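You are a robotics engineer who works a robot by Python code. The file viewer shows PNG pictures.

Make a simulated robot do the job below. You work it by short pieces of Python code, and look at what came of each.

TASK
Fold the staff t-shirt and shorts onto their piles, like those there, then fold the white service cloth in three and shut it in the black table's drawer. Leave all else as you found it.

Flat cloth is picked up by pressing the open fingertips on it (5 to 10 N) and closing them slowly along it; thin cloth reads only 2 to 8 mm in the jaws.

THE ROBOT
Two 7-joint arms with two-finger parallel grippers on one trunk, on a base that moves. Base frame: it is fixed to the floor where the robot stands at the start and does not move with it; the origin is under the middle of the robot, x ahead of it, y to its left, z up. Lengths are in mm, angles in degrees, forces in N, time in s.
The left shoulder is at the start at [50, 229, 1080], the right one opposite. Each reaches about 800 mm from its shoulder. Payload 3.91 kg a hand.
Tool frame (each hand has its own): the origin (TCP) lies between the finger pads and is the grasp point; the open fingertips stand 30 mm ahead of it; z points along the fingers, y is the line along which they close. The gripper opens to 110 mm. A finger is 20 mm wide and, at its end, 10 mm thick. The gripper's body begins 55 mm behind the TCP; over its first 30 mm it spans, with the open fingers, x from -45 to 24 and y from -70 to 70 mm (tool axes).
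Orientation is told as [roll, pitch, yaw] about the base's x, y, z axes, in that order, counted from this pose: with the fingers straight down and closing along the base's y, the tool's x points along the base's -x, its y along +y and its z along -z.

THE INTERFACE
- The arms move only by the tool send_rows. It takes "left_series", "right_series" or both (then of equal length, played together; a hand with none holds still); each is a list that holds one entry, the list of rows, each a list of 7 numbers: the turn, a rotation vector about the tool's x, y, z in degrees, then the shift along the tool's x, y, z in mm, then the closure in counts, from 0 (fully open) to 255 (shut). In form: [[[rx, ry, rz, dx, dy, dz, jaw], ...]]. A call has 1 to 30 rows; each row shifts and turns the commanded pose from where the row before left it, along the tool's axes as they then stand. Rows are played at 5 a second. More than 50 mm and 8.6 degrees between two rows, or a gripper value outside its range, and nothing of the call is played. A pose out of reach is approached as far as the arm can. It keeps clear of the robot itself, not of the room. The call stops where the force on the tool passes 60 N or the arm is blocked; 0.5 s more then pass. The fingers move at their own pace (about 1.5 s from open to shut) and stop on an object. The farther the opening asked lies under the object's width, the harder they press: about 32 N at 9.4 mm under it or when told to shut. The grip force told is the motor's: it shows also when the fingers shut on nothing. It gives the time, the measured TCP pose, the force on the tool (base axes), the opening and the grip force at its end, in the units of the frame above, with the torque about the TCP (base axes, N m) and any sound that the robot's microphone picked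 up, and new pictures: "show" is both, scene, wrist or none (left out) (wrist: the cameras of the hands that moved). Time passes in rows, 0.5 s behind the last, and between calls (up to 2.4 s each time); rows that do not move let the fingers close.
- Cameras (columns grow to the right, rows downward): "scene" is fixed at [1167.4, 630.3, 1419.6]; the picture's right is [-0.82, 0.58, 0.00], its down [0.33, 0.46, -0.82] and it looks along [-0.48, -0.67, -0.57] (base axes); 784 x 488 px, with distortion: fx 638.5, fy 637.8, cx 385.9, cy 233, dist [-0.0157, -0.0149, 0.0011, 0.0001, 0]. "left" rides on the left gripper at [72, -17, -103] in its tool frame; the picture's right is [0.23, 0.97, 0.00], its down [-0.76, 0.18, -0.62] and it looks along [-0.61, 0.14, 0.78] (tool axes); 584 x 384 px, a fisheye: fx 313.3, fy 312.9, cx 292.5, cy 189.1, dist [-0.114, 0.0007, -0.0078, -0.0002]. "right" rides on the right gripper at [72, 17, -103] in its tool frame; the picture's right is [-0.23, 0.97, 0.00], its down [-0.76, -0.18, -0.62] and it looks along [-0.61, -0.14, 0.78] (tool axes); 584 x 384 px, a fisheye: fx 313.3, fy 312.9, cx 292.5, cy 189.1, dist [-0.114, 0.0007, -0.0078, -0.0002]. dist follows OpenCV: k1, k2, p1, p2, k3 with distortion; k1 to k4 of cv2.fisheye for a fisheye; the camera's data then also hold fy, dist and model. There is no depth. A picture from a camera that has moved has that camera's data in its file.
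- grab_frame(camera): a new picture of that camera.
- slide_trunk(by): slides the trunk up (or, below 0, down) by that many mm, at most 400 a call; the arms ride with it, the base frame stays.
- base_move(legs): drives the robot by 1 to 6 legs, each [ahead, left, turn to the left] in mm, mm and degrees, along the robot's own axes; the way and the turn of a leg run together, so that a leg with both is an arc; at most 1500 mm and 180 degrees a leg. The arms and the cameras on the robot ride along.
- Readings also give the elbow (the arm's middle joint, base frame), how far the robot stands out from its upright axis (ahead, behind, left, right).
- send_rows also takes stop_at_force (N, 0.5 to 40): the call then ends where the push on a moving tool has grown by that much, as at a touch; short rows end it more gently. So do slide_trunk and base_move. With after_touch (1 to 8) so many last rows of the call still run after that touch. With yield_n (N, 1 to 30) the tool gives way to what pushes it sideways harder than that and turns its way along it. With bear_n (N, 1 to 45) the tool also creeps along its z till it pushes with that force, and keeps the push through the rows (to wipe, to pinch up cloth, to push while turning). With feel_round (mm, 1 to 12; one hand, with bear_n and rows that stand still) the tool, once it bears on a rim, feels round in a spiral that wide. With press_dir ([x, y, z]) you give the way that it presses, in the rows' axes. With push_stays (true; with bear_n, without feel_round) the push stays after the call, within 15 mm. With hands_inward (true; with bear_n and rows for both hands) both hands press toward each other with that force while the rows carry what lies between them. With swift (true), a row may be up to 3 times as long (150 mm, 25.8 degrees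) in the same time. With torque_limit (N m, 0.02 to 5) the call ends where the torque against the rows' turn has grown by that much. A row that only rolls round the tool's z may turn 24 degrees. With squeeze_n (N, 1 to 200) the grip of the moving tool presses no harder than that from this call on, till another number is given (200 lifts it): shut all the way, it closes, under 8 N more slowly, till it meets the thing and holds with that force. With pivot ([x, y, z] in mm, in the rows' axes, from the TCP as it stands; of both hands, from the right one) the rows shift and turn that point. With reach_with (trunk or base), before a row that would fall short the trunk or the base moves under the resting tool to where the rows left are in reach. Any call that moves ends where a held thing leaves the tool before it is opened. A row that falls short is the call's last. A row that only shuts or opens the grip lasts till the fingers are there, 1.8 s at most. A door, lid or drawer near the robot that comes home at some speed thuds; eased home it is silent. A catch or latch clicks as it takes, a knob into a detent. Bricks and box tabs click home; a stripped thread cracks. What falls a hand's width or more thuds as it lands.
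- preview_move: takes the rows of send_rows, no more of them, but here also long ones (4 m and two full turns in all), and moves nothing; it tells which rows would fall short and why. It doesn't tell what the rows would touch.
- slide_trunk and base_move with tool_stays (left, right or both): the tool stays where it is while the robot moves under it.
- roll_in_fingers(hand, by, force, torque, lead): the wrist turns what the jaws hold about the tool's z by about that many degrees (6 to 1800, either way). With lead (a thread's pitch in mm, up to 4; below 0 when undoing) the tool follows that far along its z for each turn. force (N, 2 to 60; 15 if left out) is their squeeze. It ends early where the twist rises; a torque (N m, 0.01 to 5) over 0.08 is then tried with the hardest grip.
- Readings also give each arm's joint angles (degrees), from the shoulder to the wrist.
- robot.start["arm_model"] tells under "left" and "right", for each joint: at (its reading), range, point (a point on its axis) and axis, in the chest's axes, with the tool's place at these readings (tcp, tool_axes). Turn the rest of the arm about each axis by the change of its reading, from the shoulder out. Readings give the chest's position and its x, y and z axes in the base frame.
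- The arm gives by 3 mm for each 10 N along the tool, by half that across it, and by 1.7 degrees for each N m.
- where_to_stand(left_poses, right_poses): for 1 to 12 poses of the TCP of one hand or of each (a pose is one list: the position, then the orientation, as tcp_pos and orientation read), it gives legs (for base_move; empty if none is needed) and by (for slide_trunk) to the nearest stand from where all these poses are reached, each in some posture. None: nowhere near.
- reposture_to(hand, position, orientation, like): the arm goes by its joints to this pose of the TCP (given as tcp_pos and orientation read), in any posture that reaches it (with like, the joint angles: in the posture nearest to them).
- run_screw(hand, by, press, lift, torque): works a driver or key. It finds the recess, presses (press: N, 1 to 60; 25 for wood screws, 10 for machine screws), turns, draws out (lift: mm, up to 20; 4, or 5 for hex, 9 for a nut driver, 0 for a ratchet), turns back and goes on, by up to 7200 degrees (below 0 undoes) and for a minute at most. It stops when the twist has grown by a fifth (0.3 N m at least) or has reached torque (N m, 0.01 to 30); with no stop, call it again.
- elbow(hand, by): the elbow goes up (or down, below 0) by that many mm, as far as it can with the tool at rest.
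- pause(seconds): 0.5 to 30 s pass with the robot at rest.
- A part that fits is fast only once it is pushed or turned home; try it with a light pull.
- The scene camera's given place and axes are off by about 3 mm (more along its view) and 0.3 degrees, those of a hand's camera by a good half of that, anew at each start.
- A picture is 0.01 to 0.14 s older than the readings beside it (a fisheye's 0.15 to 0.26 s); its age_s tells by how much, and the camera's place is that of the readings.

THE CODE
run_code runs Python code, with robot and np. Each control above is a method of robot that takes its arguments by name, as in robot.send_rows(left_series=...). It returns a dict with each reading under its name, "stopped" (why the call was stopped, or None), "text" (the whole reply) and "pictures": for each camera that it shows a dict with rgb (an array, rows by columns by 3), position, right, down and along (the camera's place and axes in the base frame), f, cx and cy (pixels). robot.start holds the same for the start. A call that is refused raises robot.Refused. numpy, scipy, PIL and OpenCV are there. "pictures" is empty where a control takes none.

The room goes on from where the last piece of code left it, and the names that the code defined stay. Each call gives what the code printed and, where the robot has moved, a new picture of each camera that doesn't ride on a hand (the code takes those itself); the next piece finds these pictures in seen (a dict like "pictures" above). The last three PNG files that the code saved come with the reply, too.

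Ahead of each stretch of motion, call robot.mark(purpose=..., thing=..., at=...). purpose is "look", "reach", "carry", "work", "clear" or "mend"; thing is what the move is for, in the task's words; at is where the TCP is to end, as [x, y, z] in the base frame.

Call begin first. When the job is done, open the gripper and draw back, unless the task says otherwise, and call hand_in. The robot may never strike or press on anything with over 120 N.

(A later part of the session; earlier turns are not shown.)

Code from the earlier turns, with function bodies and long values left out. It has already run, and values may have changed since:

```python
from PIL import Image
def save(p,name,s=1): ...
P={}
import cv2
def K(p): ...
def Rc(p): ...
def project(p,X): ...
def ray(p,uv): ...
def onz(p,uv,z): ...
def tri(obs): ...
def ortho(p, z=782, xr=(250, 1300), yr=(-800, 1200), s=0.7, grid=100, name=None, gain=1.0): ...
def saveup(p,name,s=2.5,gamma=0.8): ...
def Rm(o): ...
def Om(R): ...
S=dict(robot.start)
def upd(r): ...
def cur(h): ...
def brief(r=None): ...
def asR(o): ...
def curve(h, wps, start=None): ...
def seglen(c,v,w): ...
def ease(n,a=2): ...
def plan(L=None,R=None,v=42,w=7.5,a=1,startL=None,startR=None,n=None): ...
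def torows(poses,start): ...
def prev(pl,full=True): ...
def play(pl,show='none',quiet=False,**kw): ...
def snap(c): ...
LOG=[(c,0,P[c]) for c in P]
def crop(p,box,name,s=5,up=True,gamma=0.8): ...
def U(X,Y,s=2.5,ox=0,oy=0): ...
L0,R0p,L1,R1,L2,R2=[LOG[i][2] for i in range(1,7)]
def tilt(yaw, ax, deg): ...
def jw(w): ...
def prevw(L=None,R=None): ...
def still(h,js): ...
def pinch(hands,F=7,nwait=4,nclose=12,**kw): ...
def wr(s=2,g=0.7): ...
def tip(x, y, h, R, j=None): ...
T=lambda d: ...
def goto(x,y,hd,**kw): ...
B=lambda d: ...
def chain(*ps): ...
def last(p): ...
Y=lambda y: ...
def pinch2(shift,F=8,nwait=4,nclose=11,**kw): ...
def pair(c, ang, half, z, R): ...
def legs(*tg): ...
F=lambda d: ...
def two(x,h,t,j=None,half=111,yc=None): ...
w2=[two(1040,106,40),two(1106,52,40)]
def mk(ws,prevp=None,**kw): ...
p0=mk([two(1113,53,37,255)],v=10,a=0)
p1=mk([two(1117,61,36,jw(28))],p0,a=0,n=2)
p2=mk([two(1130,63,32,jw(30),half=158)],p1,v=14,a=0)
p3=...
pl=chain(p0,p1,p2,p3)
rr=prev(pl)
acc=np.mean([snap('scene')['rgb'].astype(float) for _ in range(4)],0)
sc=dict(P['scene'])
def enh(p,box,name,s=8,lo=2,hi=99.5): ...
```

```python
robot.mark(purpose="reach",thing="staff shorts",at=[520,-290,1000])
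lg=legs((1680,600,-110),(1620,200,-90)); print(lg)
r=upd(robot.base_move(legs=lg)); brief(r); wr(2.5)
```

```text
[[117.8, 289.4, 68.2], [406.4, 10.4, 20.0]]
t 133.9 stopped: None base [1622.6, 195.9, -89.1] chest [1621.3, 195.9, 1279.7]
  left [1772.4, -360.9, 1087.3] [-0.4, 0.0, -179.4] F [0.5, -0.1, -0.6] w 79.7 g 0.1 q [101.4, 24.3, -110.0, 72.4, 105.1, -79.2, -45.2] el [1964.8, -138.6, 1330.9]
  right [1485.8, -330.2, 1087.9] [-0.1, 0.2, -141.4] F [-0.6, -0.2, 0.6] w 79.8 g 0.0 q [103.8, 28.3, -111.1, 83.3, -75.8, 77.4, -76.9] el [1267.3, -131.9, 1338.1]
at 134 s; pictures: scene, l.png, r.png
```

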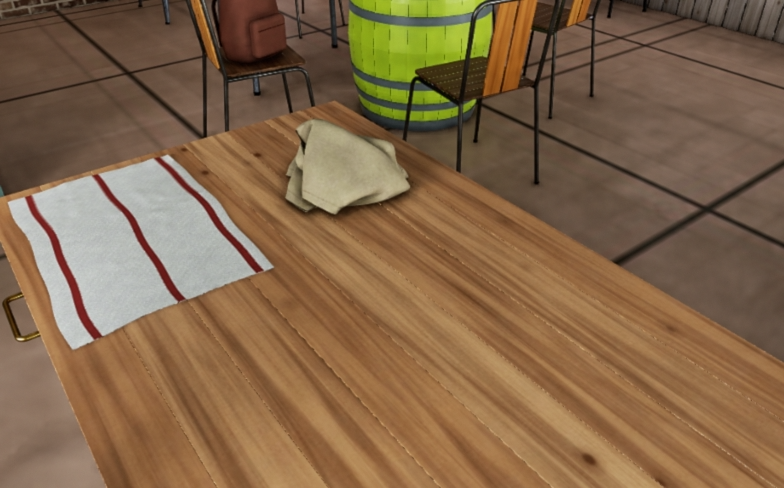

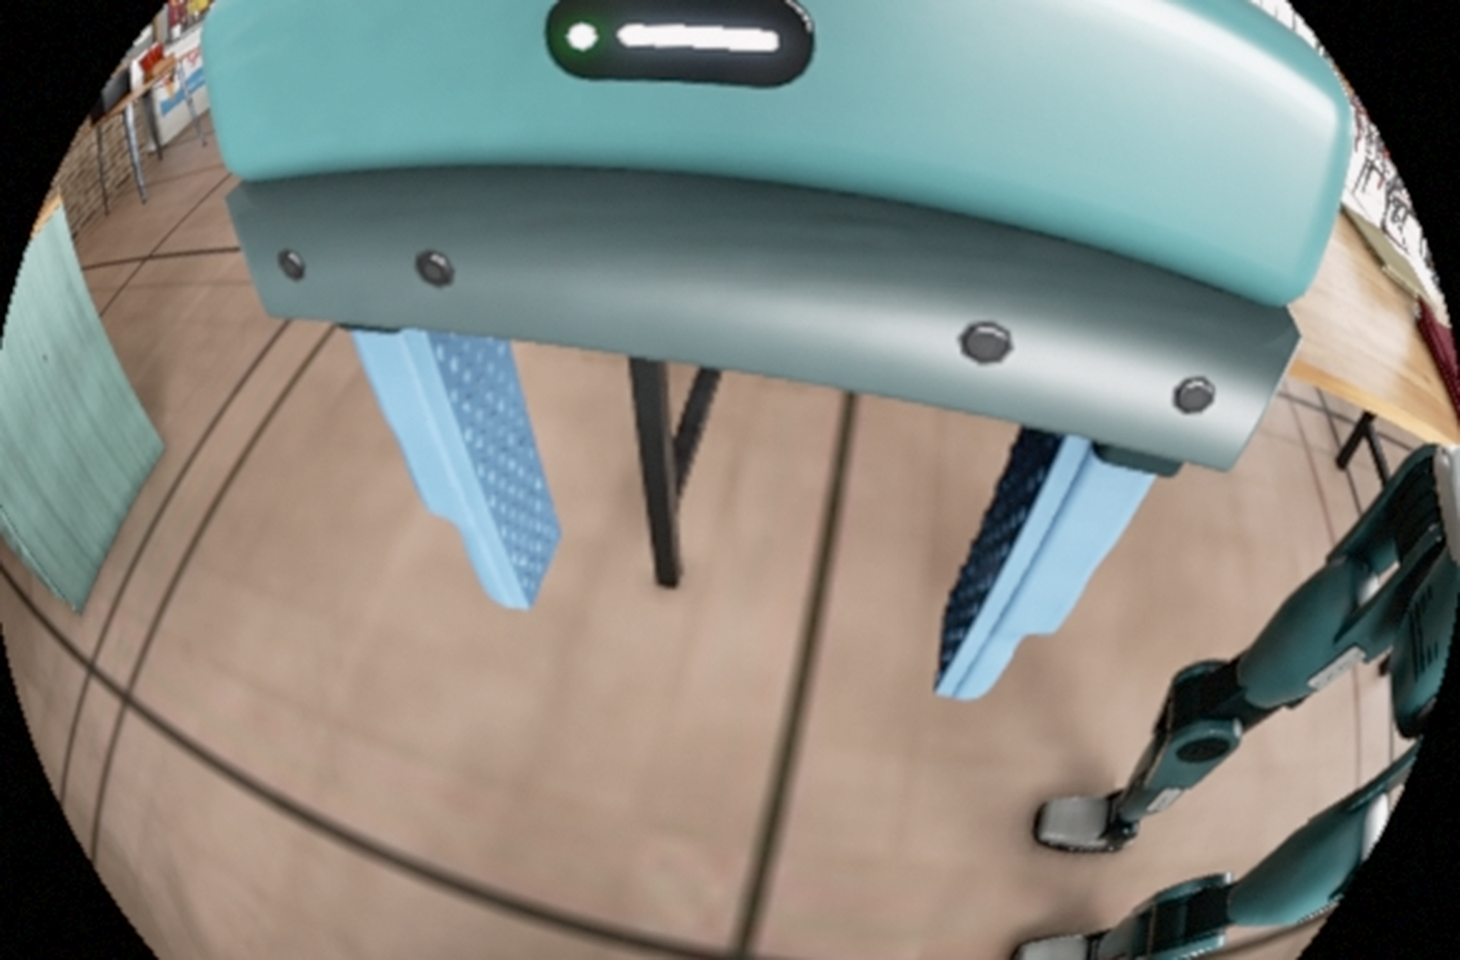

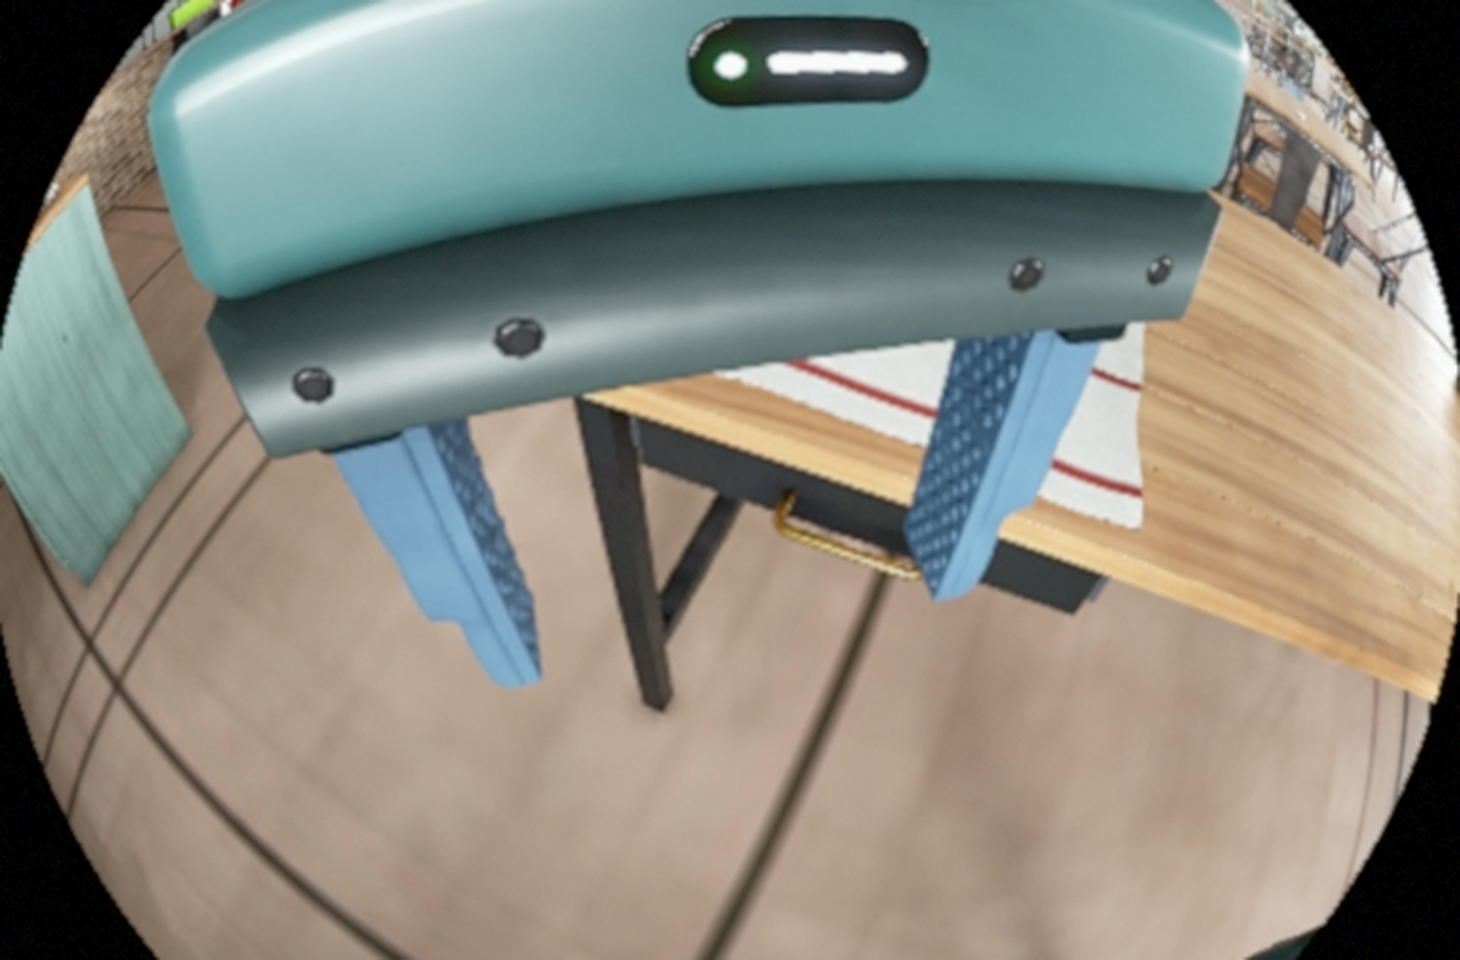

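```python
R4=P['right']
print('counter',onz(P['left'],U(163,448),0),onz(P['left'],U(80,610),0),'leg',onz(P['left'],U(667,586),0))
lg=legs((1620,-650,-90),(1150,-1130,-180),(520,-1130,-180),(20,-680,-270),(70,-300,1.5)); print(lg)
r=upd(robot.base_move(legs=lg)); brief(r); wr(2.5)
```

```text
counter [ 1171.9 -2110.8     0. ] [ 1734.8 -2101.1     0. ] leg [1169.2 -612.4    0. ]
[[845.9, -9.2, -0.9], [746.1, 7.9, -90.0], [630.0, -0.0, 0.0], [746.1, 39.3, -90.0], [339.9, 253.8, -88.5]]
t 153.0 stopped: None base [80.3, -264.2, 0.1] chest [83.4, -265.2, 1279.3]
  left [639.3, -119.7, 1088.2] [-0.4, 0.0, -90.1] F [0.5, 0.3, 0.8] w 79.7 g 0.0 q [101.4, 24.3, -110.0, 72.4, 105.1, -79.2, -45.2] el [421.3, 72.5, 1331.4]
  right [607.6, -408.1, 1089.9] [0.0, 0.3, -52.0] F [-0.1, 0.3, 0.6] w 79.8 g 0.1 q [103.8, 28.3, -111.1, 83.3, -75.7, 77.4, -76.9] el [407.6, -625.2, 1341.2]
  > cut short: leg 2, 4, 5
at 153 s; pictures: scene, l.png, r.png
```

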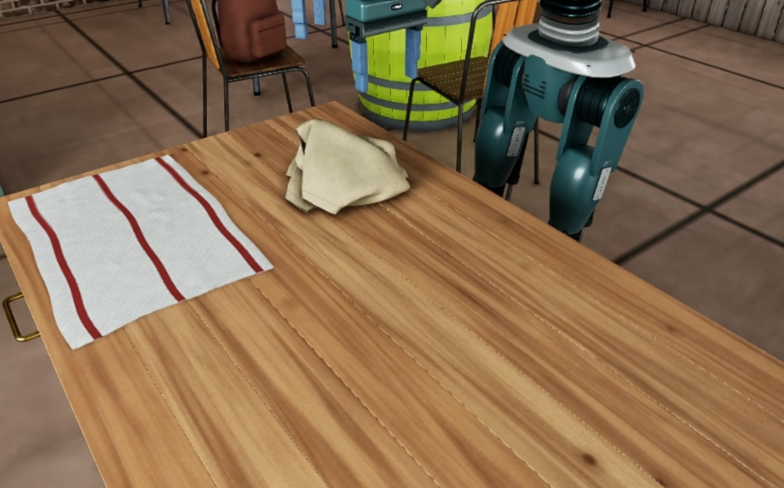

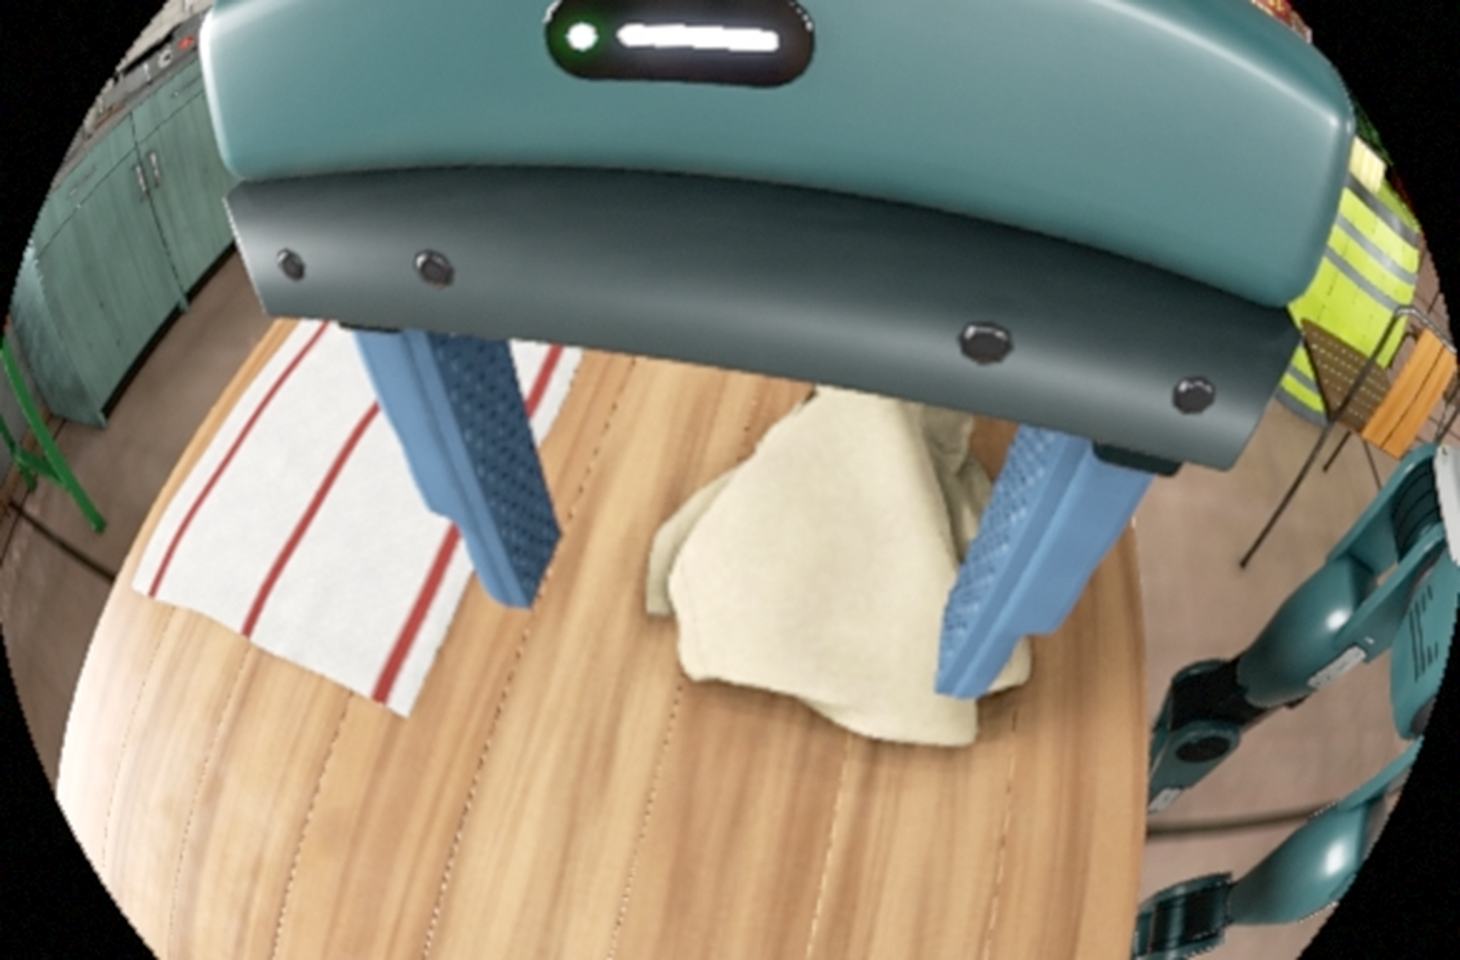

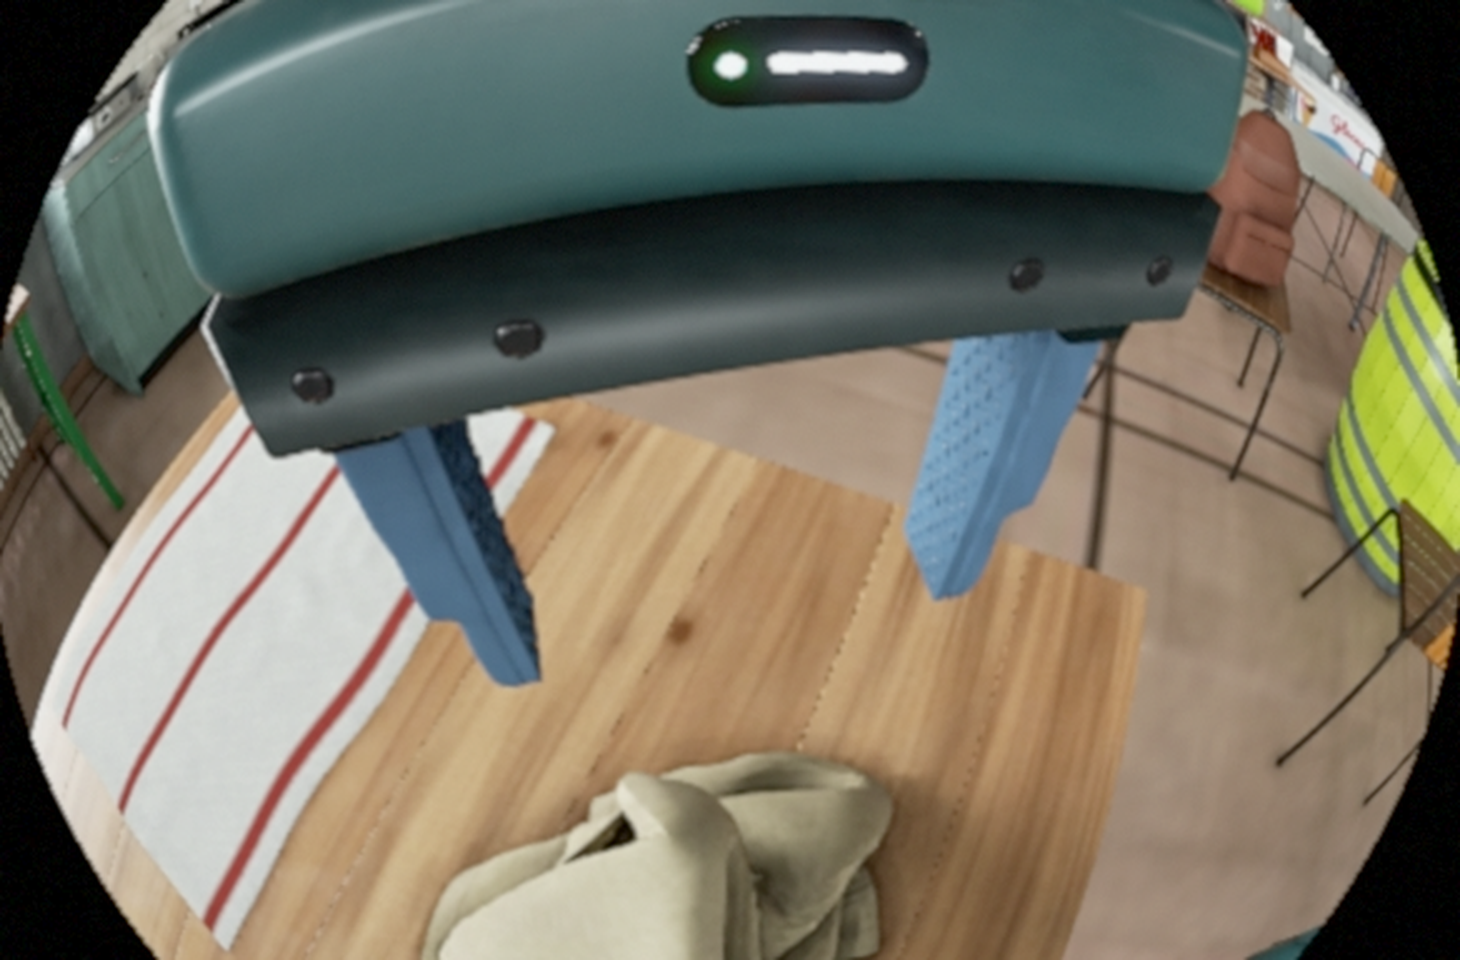

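```python
L5,R5=P['left'],P['right']
pl=plan(R=[([455,-345,950],[0,-8,0],jw(70))],v=40); rr=prev(pl)
if 'every row' in rr['text']:
    play(pl); R6=snap('right'); saveup(R6,'r.png',2.5); enh(R6,(130,130,470,384),'a.png',4.2)
```

```text
every row is in reach
t 155.4 stopped: None base [80.5, -264.1, 0.1] chest [83.5, -264.7, 1281.2]
  left [639.7, -119.8, 1088.0] [-0.4, 0.0, -90.1] F [0.2, 0.4, -0.2] w 79.7 g 0.0 q [101.3, 24.3, -110.0, 72.4, 105.0, -79.1, -45.2] el [421.3, 72.5, 1331.4]
  right [454.6, -345.4, 949.6] [0.0, -7.9, 0.0] F [0.0, 0.1, 0.2] w 70.5 g 0.0 q [93.8, 23.9, -122.9, 115.3, -110.3, 61.1, -82.3] el [424.5, -604.7, 1289.0]
  > right joints allow a turn about the tool's z of: [300.0, -100.0]
at 155 s; pictures: scene, r.png, a.png
```

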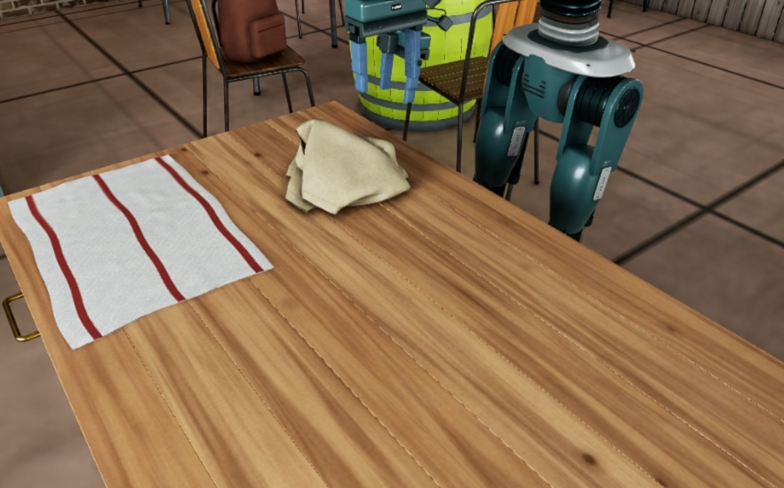

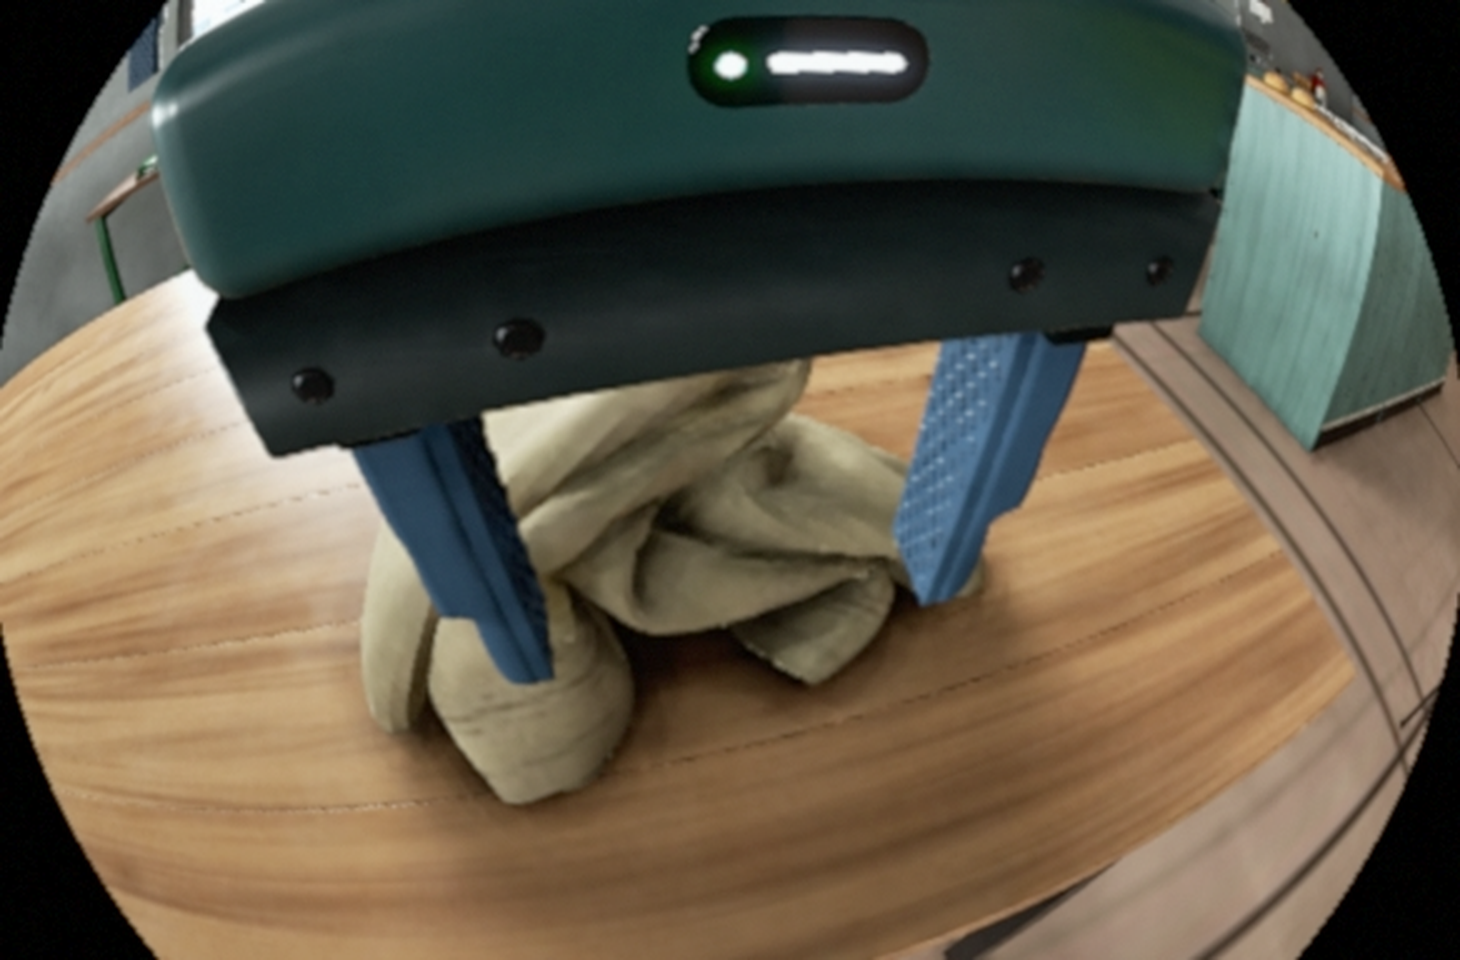

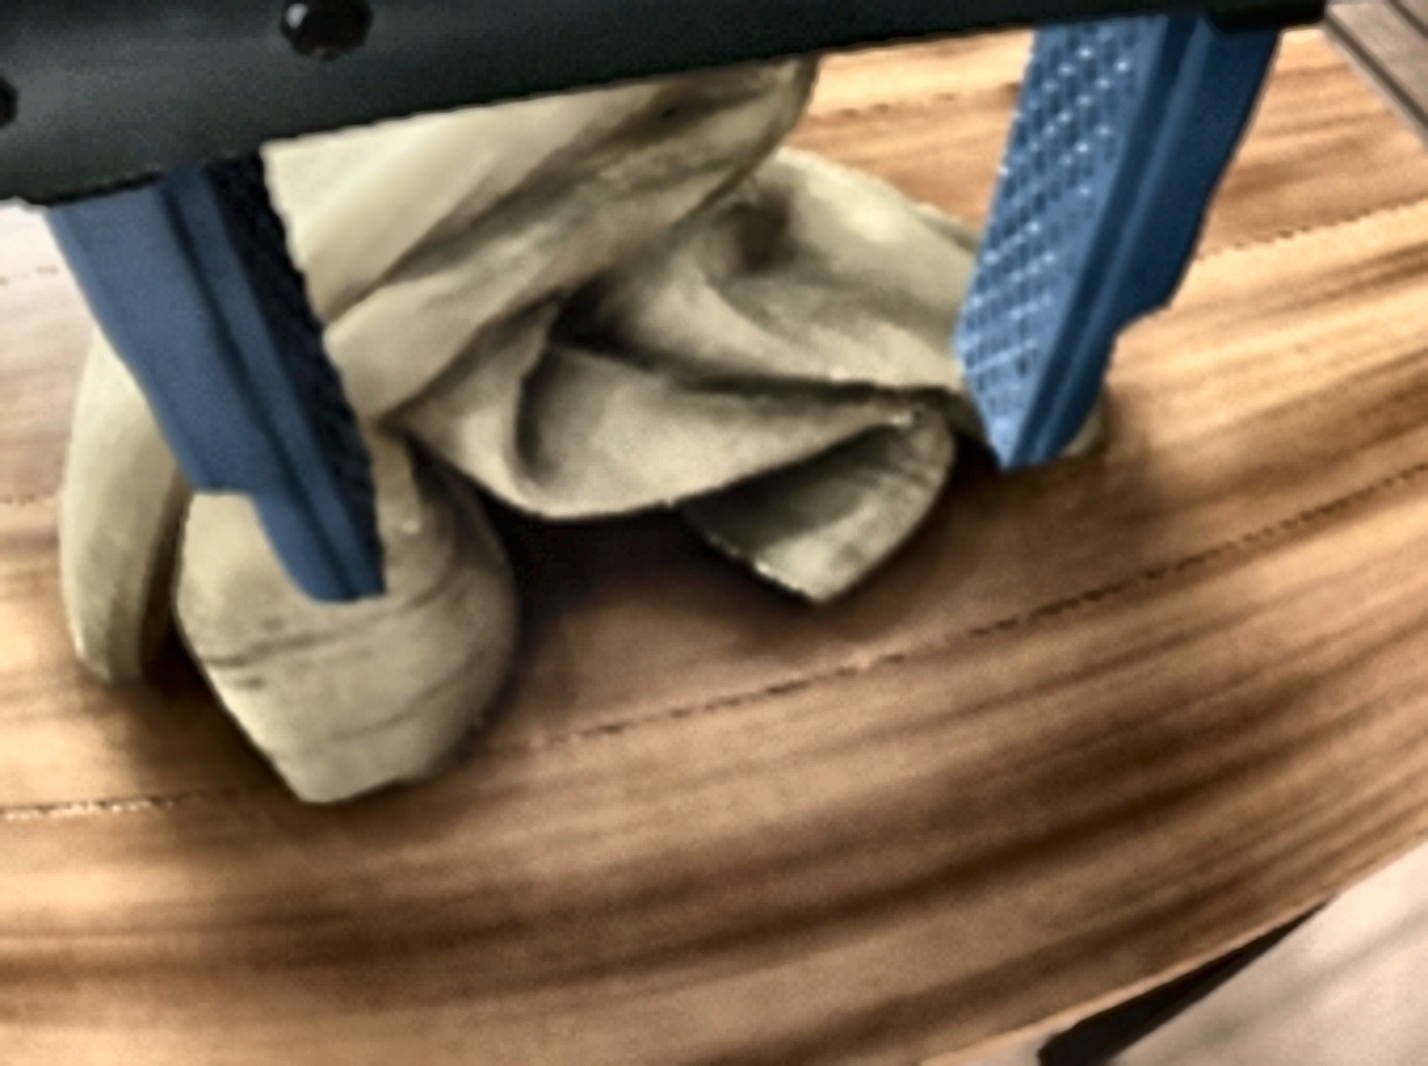

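```python
def avg(c,n=6):
    fs=[robot.grab_frame(camera=c)['pictures'][c] for _ in range(n)]
    p=dict(fs[-1]); p['rgb']=np.mean([f['rgb'].astype(float) for f in fs],0).round().astype(np.uint8); P[c]=p; LOG.append((c,S['t'],p)); return p
R6=avg('right',8)
def persp(p,X,fov=30,n=1000,name=None,up=None,gain=1.0,gamma=0.8,clahe=0):
    z=np.array(X,float)-p['position']; z/=np.linalg.norm(z)
    u=np.array([0,0,1.]) if up is None else np.array(up,float)
    x=np.cross(z,u); x/=np.linalg.norm(x); y=np.cross(z,x)
    f=n/2/np.tan(np.radians(fov/2)); g=(np.arange(n)-n/2+.5)/f
    D=z+g[None,:,None]*x+g[:,None,None]*y
    uv=project(p,p['position']+300*D).astype(np.float32)
    im=cv2.remap(p['rgb'],uv[...,0],uv[...,1],cv2.INTER_CUBIC)
    im=np.clip(255*(im/255.)**gamma*gain,0,255).astype(np.uint8)
    if clahe:
        lab=cv2.cvtColor(im,cv2.COLOR_RGB2LAB); lab[...,0]=cv2.createCLAHE(clahe,(4,4)).apply(lab[...,0]); im=cv2.cvtColor(lab,cv2.COLOR_LAB2RGB)
    if name: Image.fromarray(im).save(name)
    return dict(rgb=im,position=p['position'],right=x,down=y,along=z,f=f,fy=f,cx=n/2-.5,cy=n/2-.5,dist=np.zeros(5),model='radial')
va=persp(R6,[520,-335,800],45,1100,'a.png',clahe=2)
vb=persp(R0p,[520,-335,800],38,1100,'b.png',clahe=2)
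vc=persp(R5,[540,-400,800],35,1100,'c.png',up=[1,0,0],clahe=2)
```

```text
at 155 s; pictures: a.png, b.png, c.png
```

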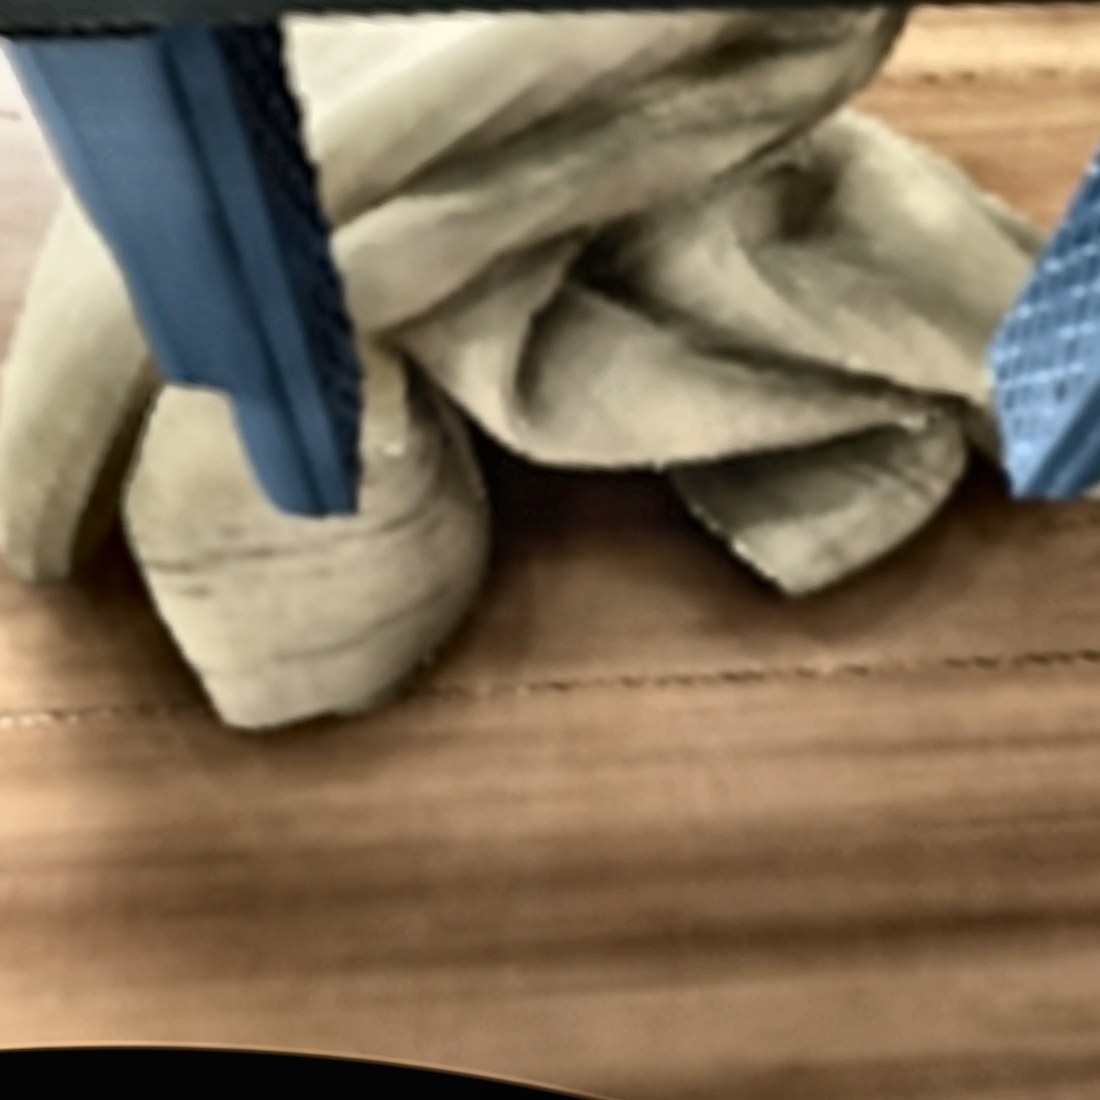

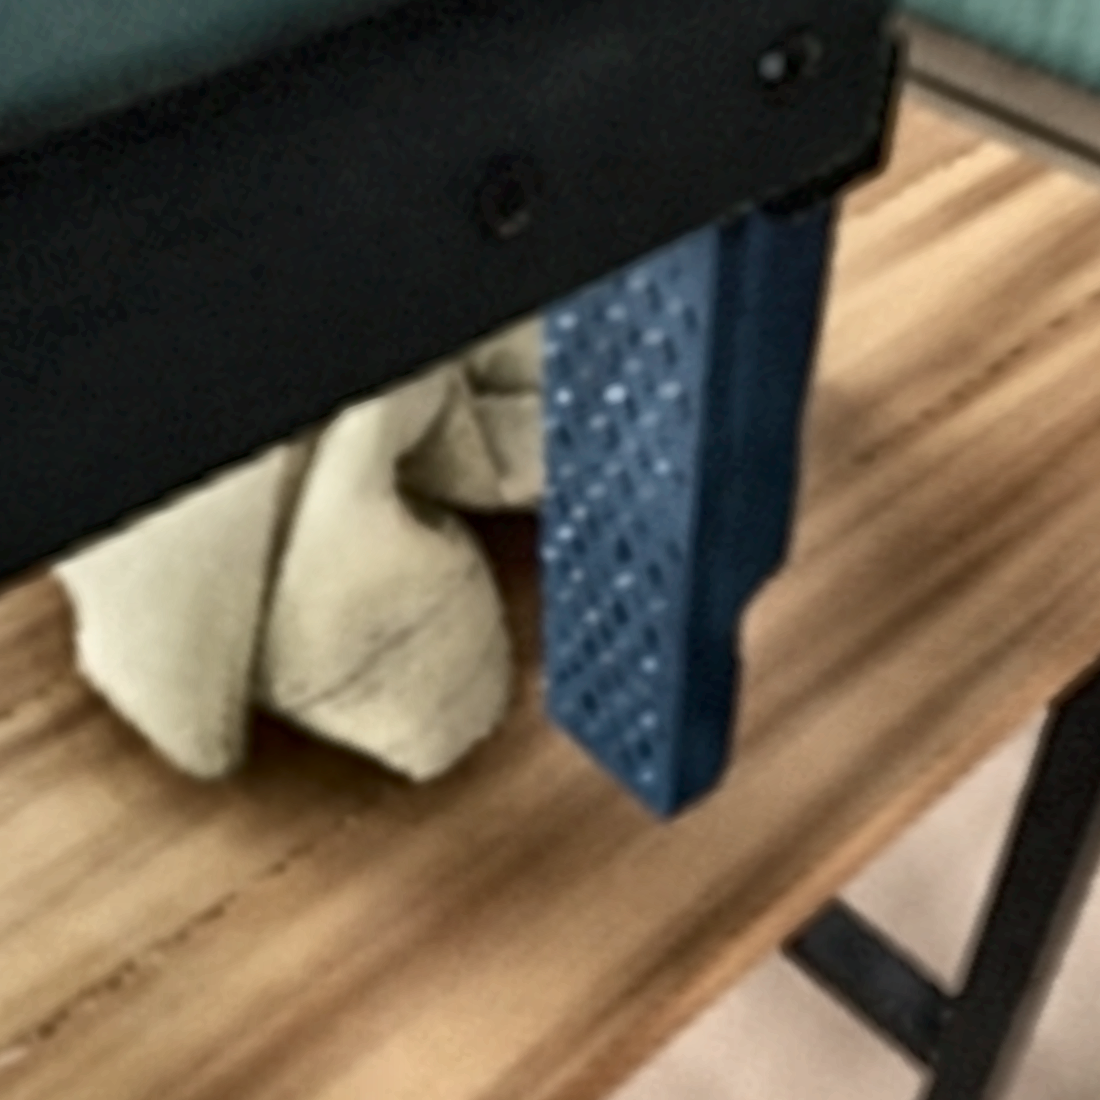

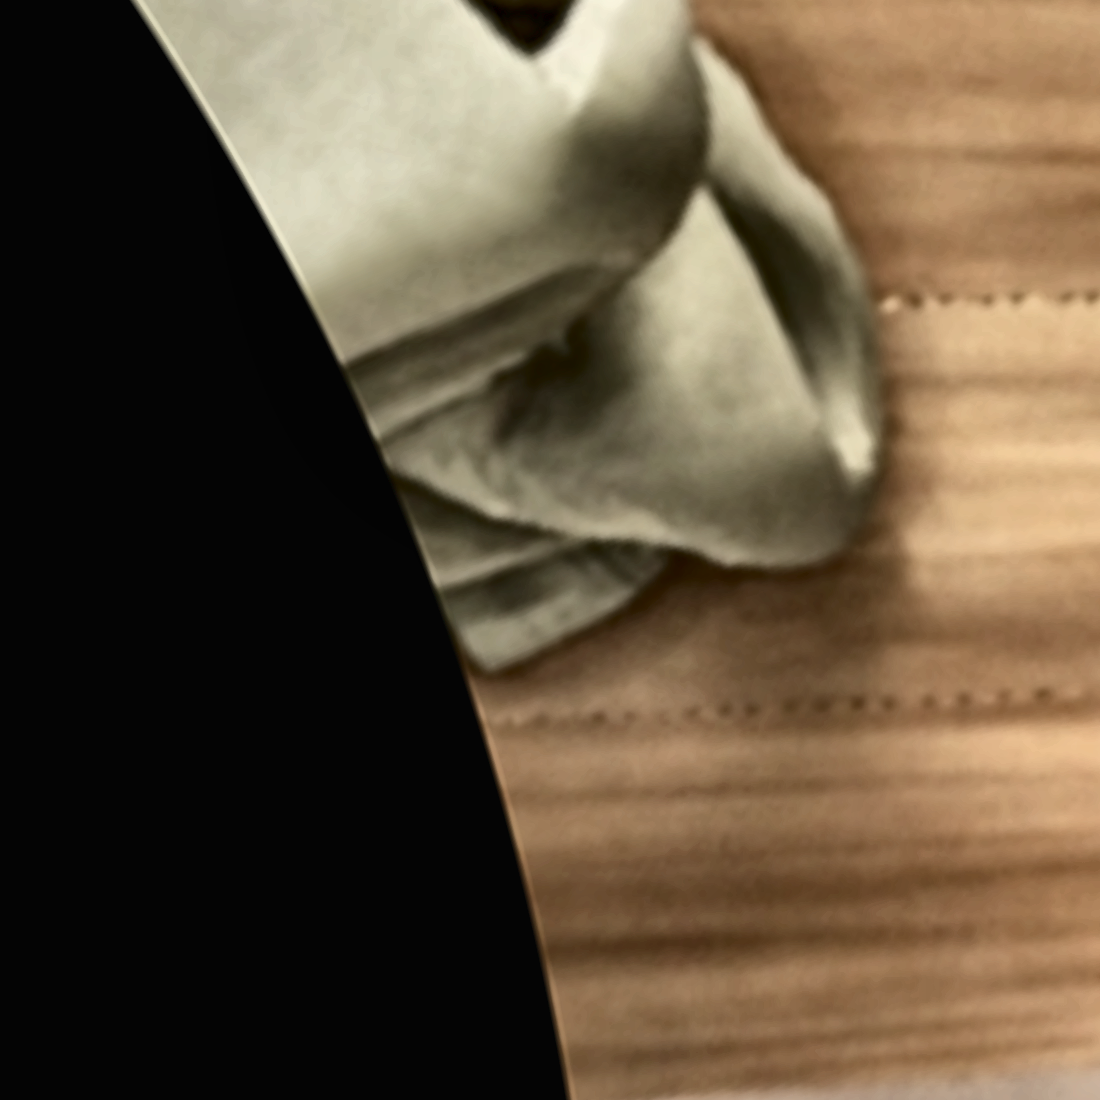

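```python
vd=persp(R1,[520,-335,800],22,1100,'d.png',clahe=2)
ve=persp(L5,[520,-290,800],30,1100,'e.png',up=[1,0,0],clahe=2)
print('A tip',tri([(va,(232,727)),(vb,(420,780))]))
print('A seam left',tri([(va,(140,568)),(vb,(295,708))]))
print('A seam right',tri([(va,(440,505)),(vb,(478,568))]))
print('B tip',tri([(va,(792,596)),(vc,(490,672))]))
print('B right',tri([(va,(962,425)),(vc,(672,556))]))
print('leg fold tip',tri([(va,(35,580)),(vb,(212,778))]))
print('B fold',tri([(va,(930,405)),(vc,(620,540))]))
ortho(R6,z=795,xr=(430,680),yr=(-520,-180),s=3.5,grid=50,name='o.png',gain=1.3)
```

```text
A tip (array([ 494.6, -263.5,  771.5]), [0.4, 0.4])
A seam left (array([ 525.4, -244.2,  790.6]), [0.8, 0.8])
A seam right (array([ 528.1, -312. ,  803.2]), [1.9, 1.9])
B tip (array([ 510.8, -387.2,  792.6]), [0.1, 0.1])
B right (array([ 539.5, -425.1,  813.9]), [0.5, 0.5])
leg fold tip (array([ 529.8, -216.5,  778.5]), [0.1, 0.1])
B fold (array([ 542.9, -415.3,  817.1]), [2.2, 2.2])
at 155 s; pictures: d.png, e.png, o.png
```

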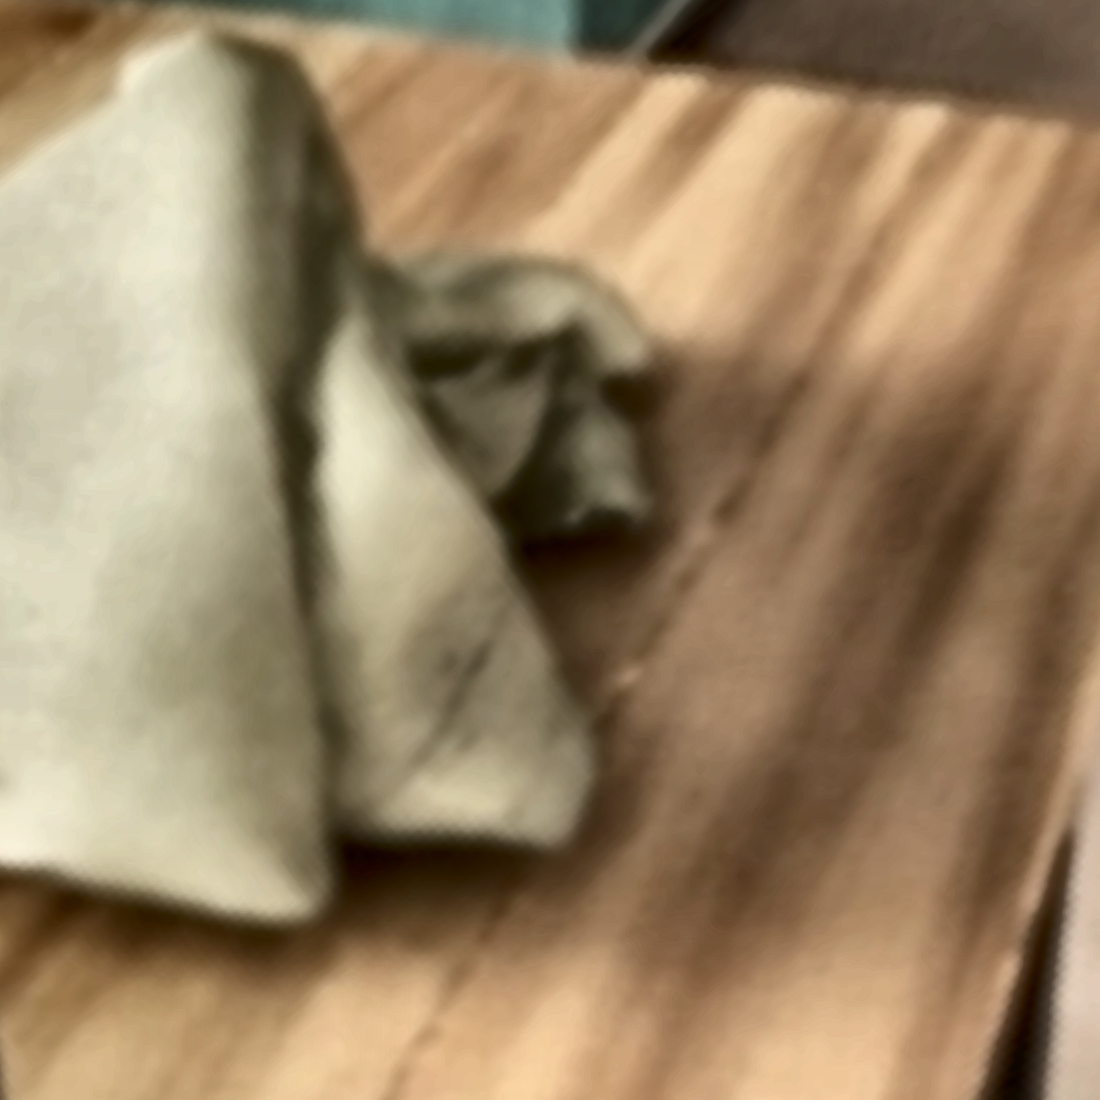

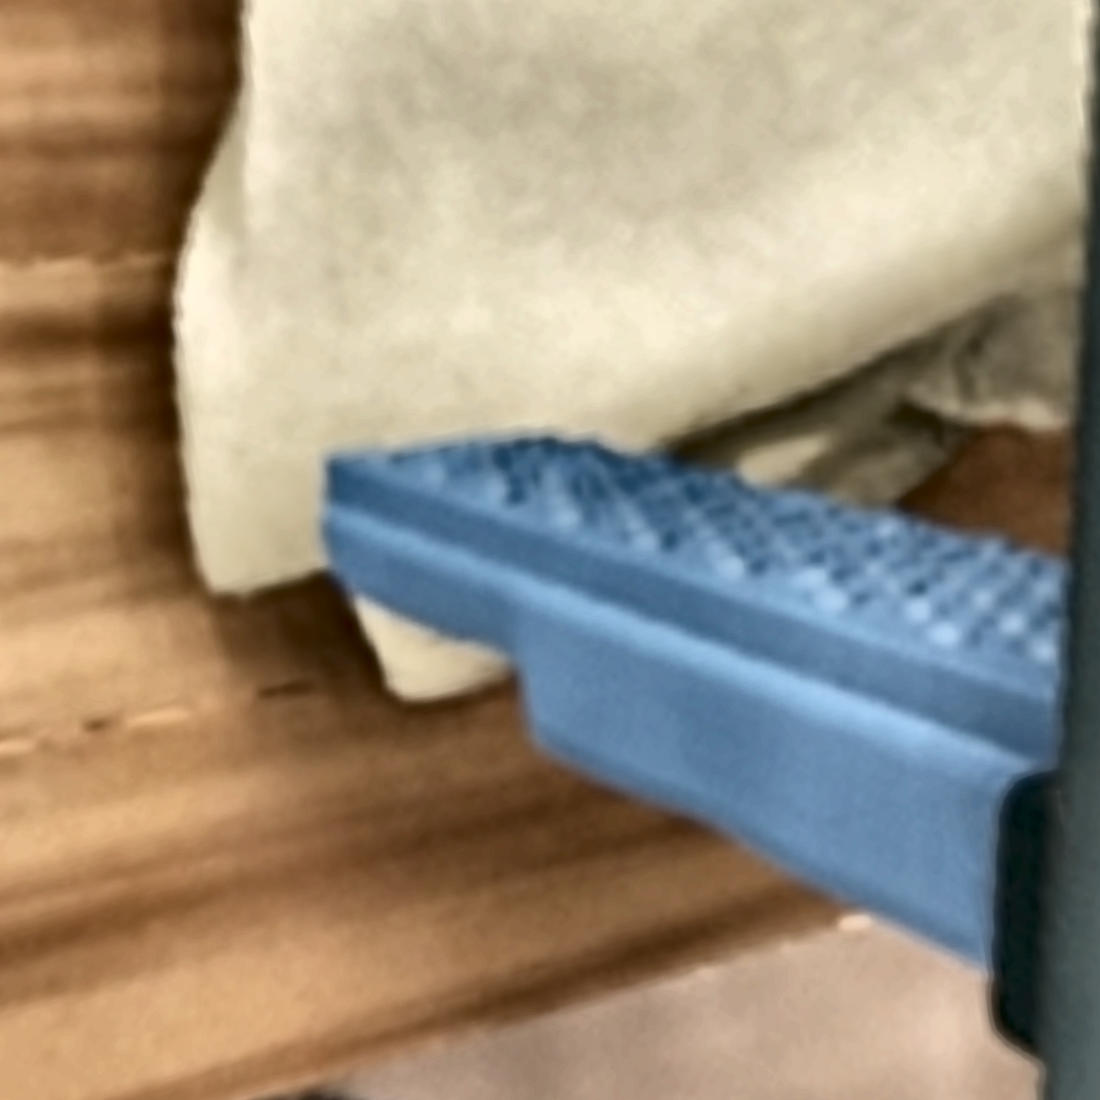

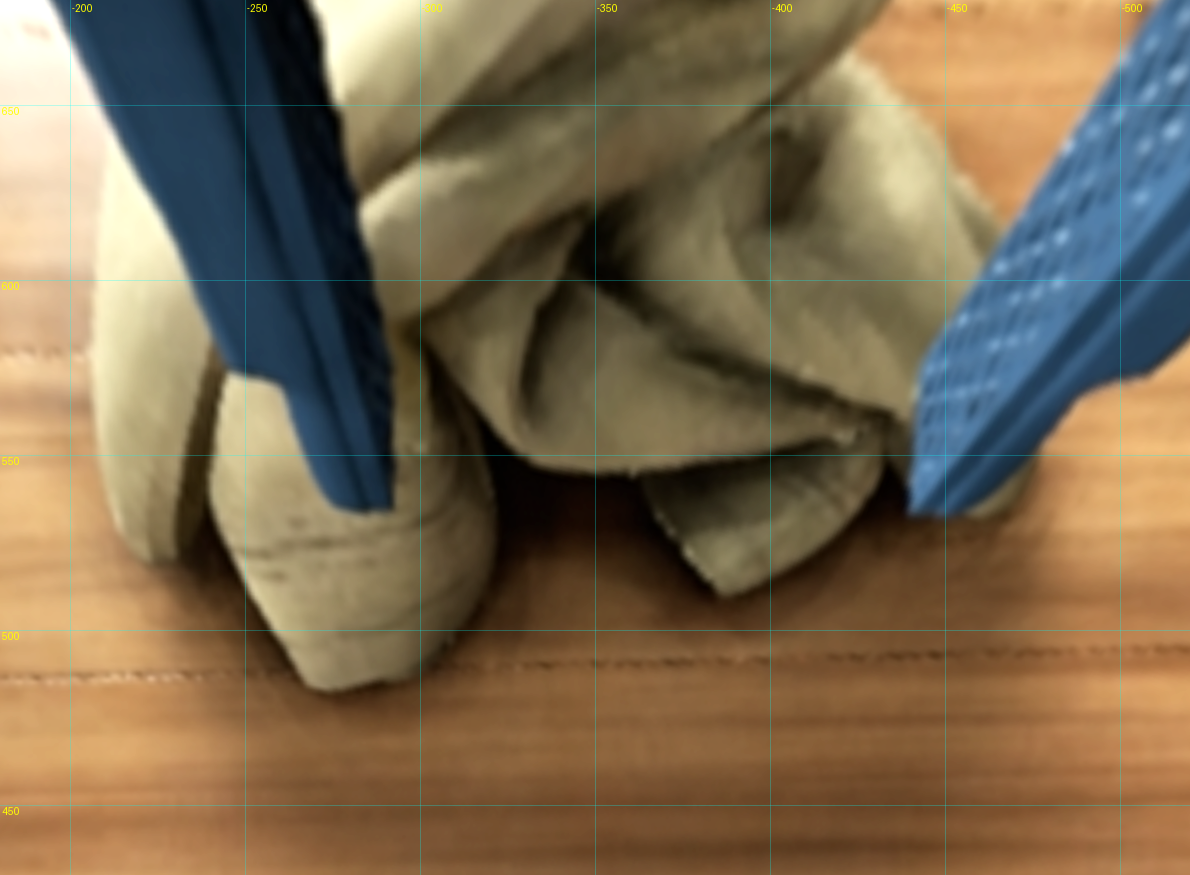

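```python
robot.mark(purpose="reach",thing="staff shorts",at=[525,-390,812])
RB=tilt(-9,-9,10)
pl=plan(R=[tip(512,-386,70,RB,jw(62)),tip(529,-391,9,RB,jw(62))],v=28); rr=prev(pl)
if 'every row' in rr['text']:
    play(pl); snap('right'); saveup(P['right'],'r.png',2.5,0.7)
```

```text
every row is in reach
t 157.3 stopped: None base [80.5, -264.1, 0.1] chest [82.0, -265.5, 1279.8]
  left [639.8, -119.6, 1088.2] [-0.4, 0.0, -90.1] F [0.3, -0.5, -0.1] w 79.7 g 0.1 q [101.5, 24.3, -110.0, 72.4, 105.1, -79.3, -45.2] el [417.6, 73.0, 1330.3]
  right [525.0, -390.0, 817.0] [0.0, -9.9, -9.0] F [-1.0, 1.4, 1.0] w 62.0 g 0.1 q [76.5, 22.9, -124.7, 88.5, -117.8, 50.3, -87.8] el [410.8, -600.0, 1200.3]
  > right joints allow a turn about the tool's z of: [300.0, -90.0]
at 157 s; pictures: scene, r.png
```

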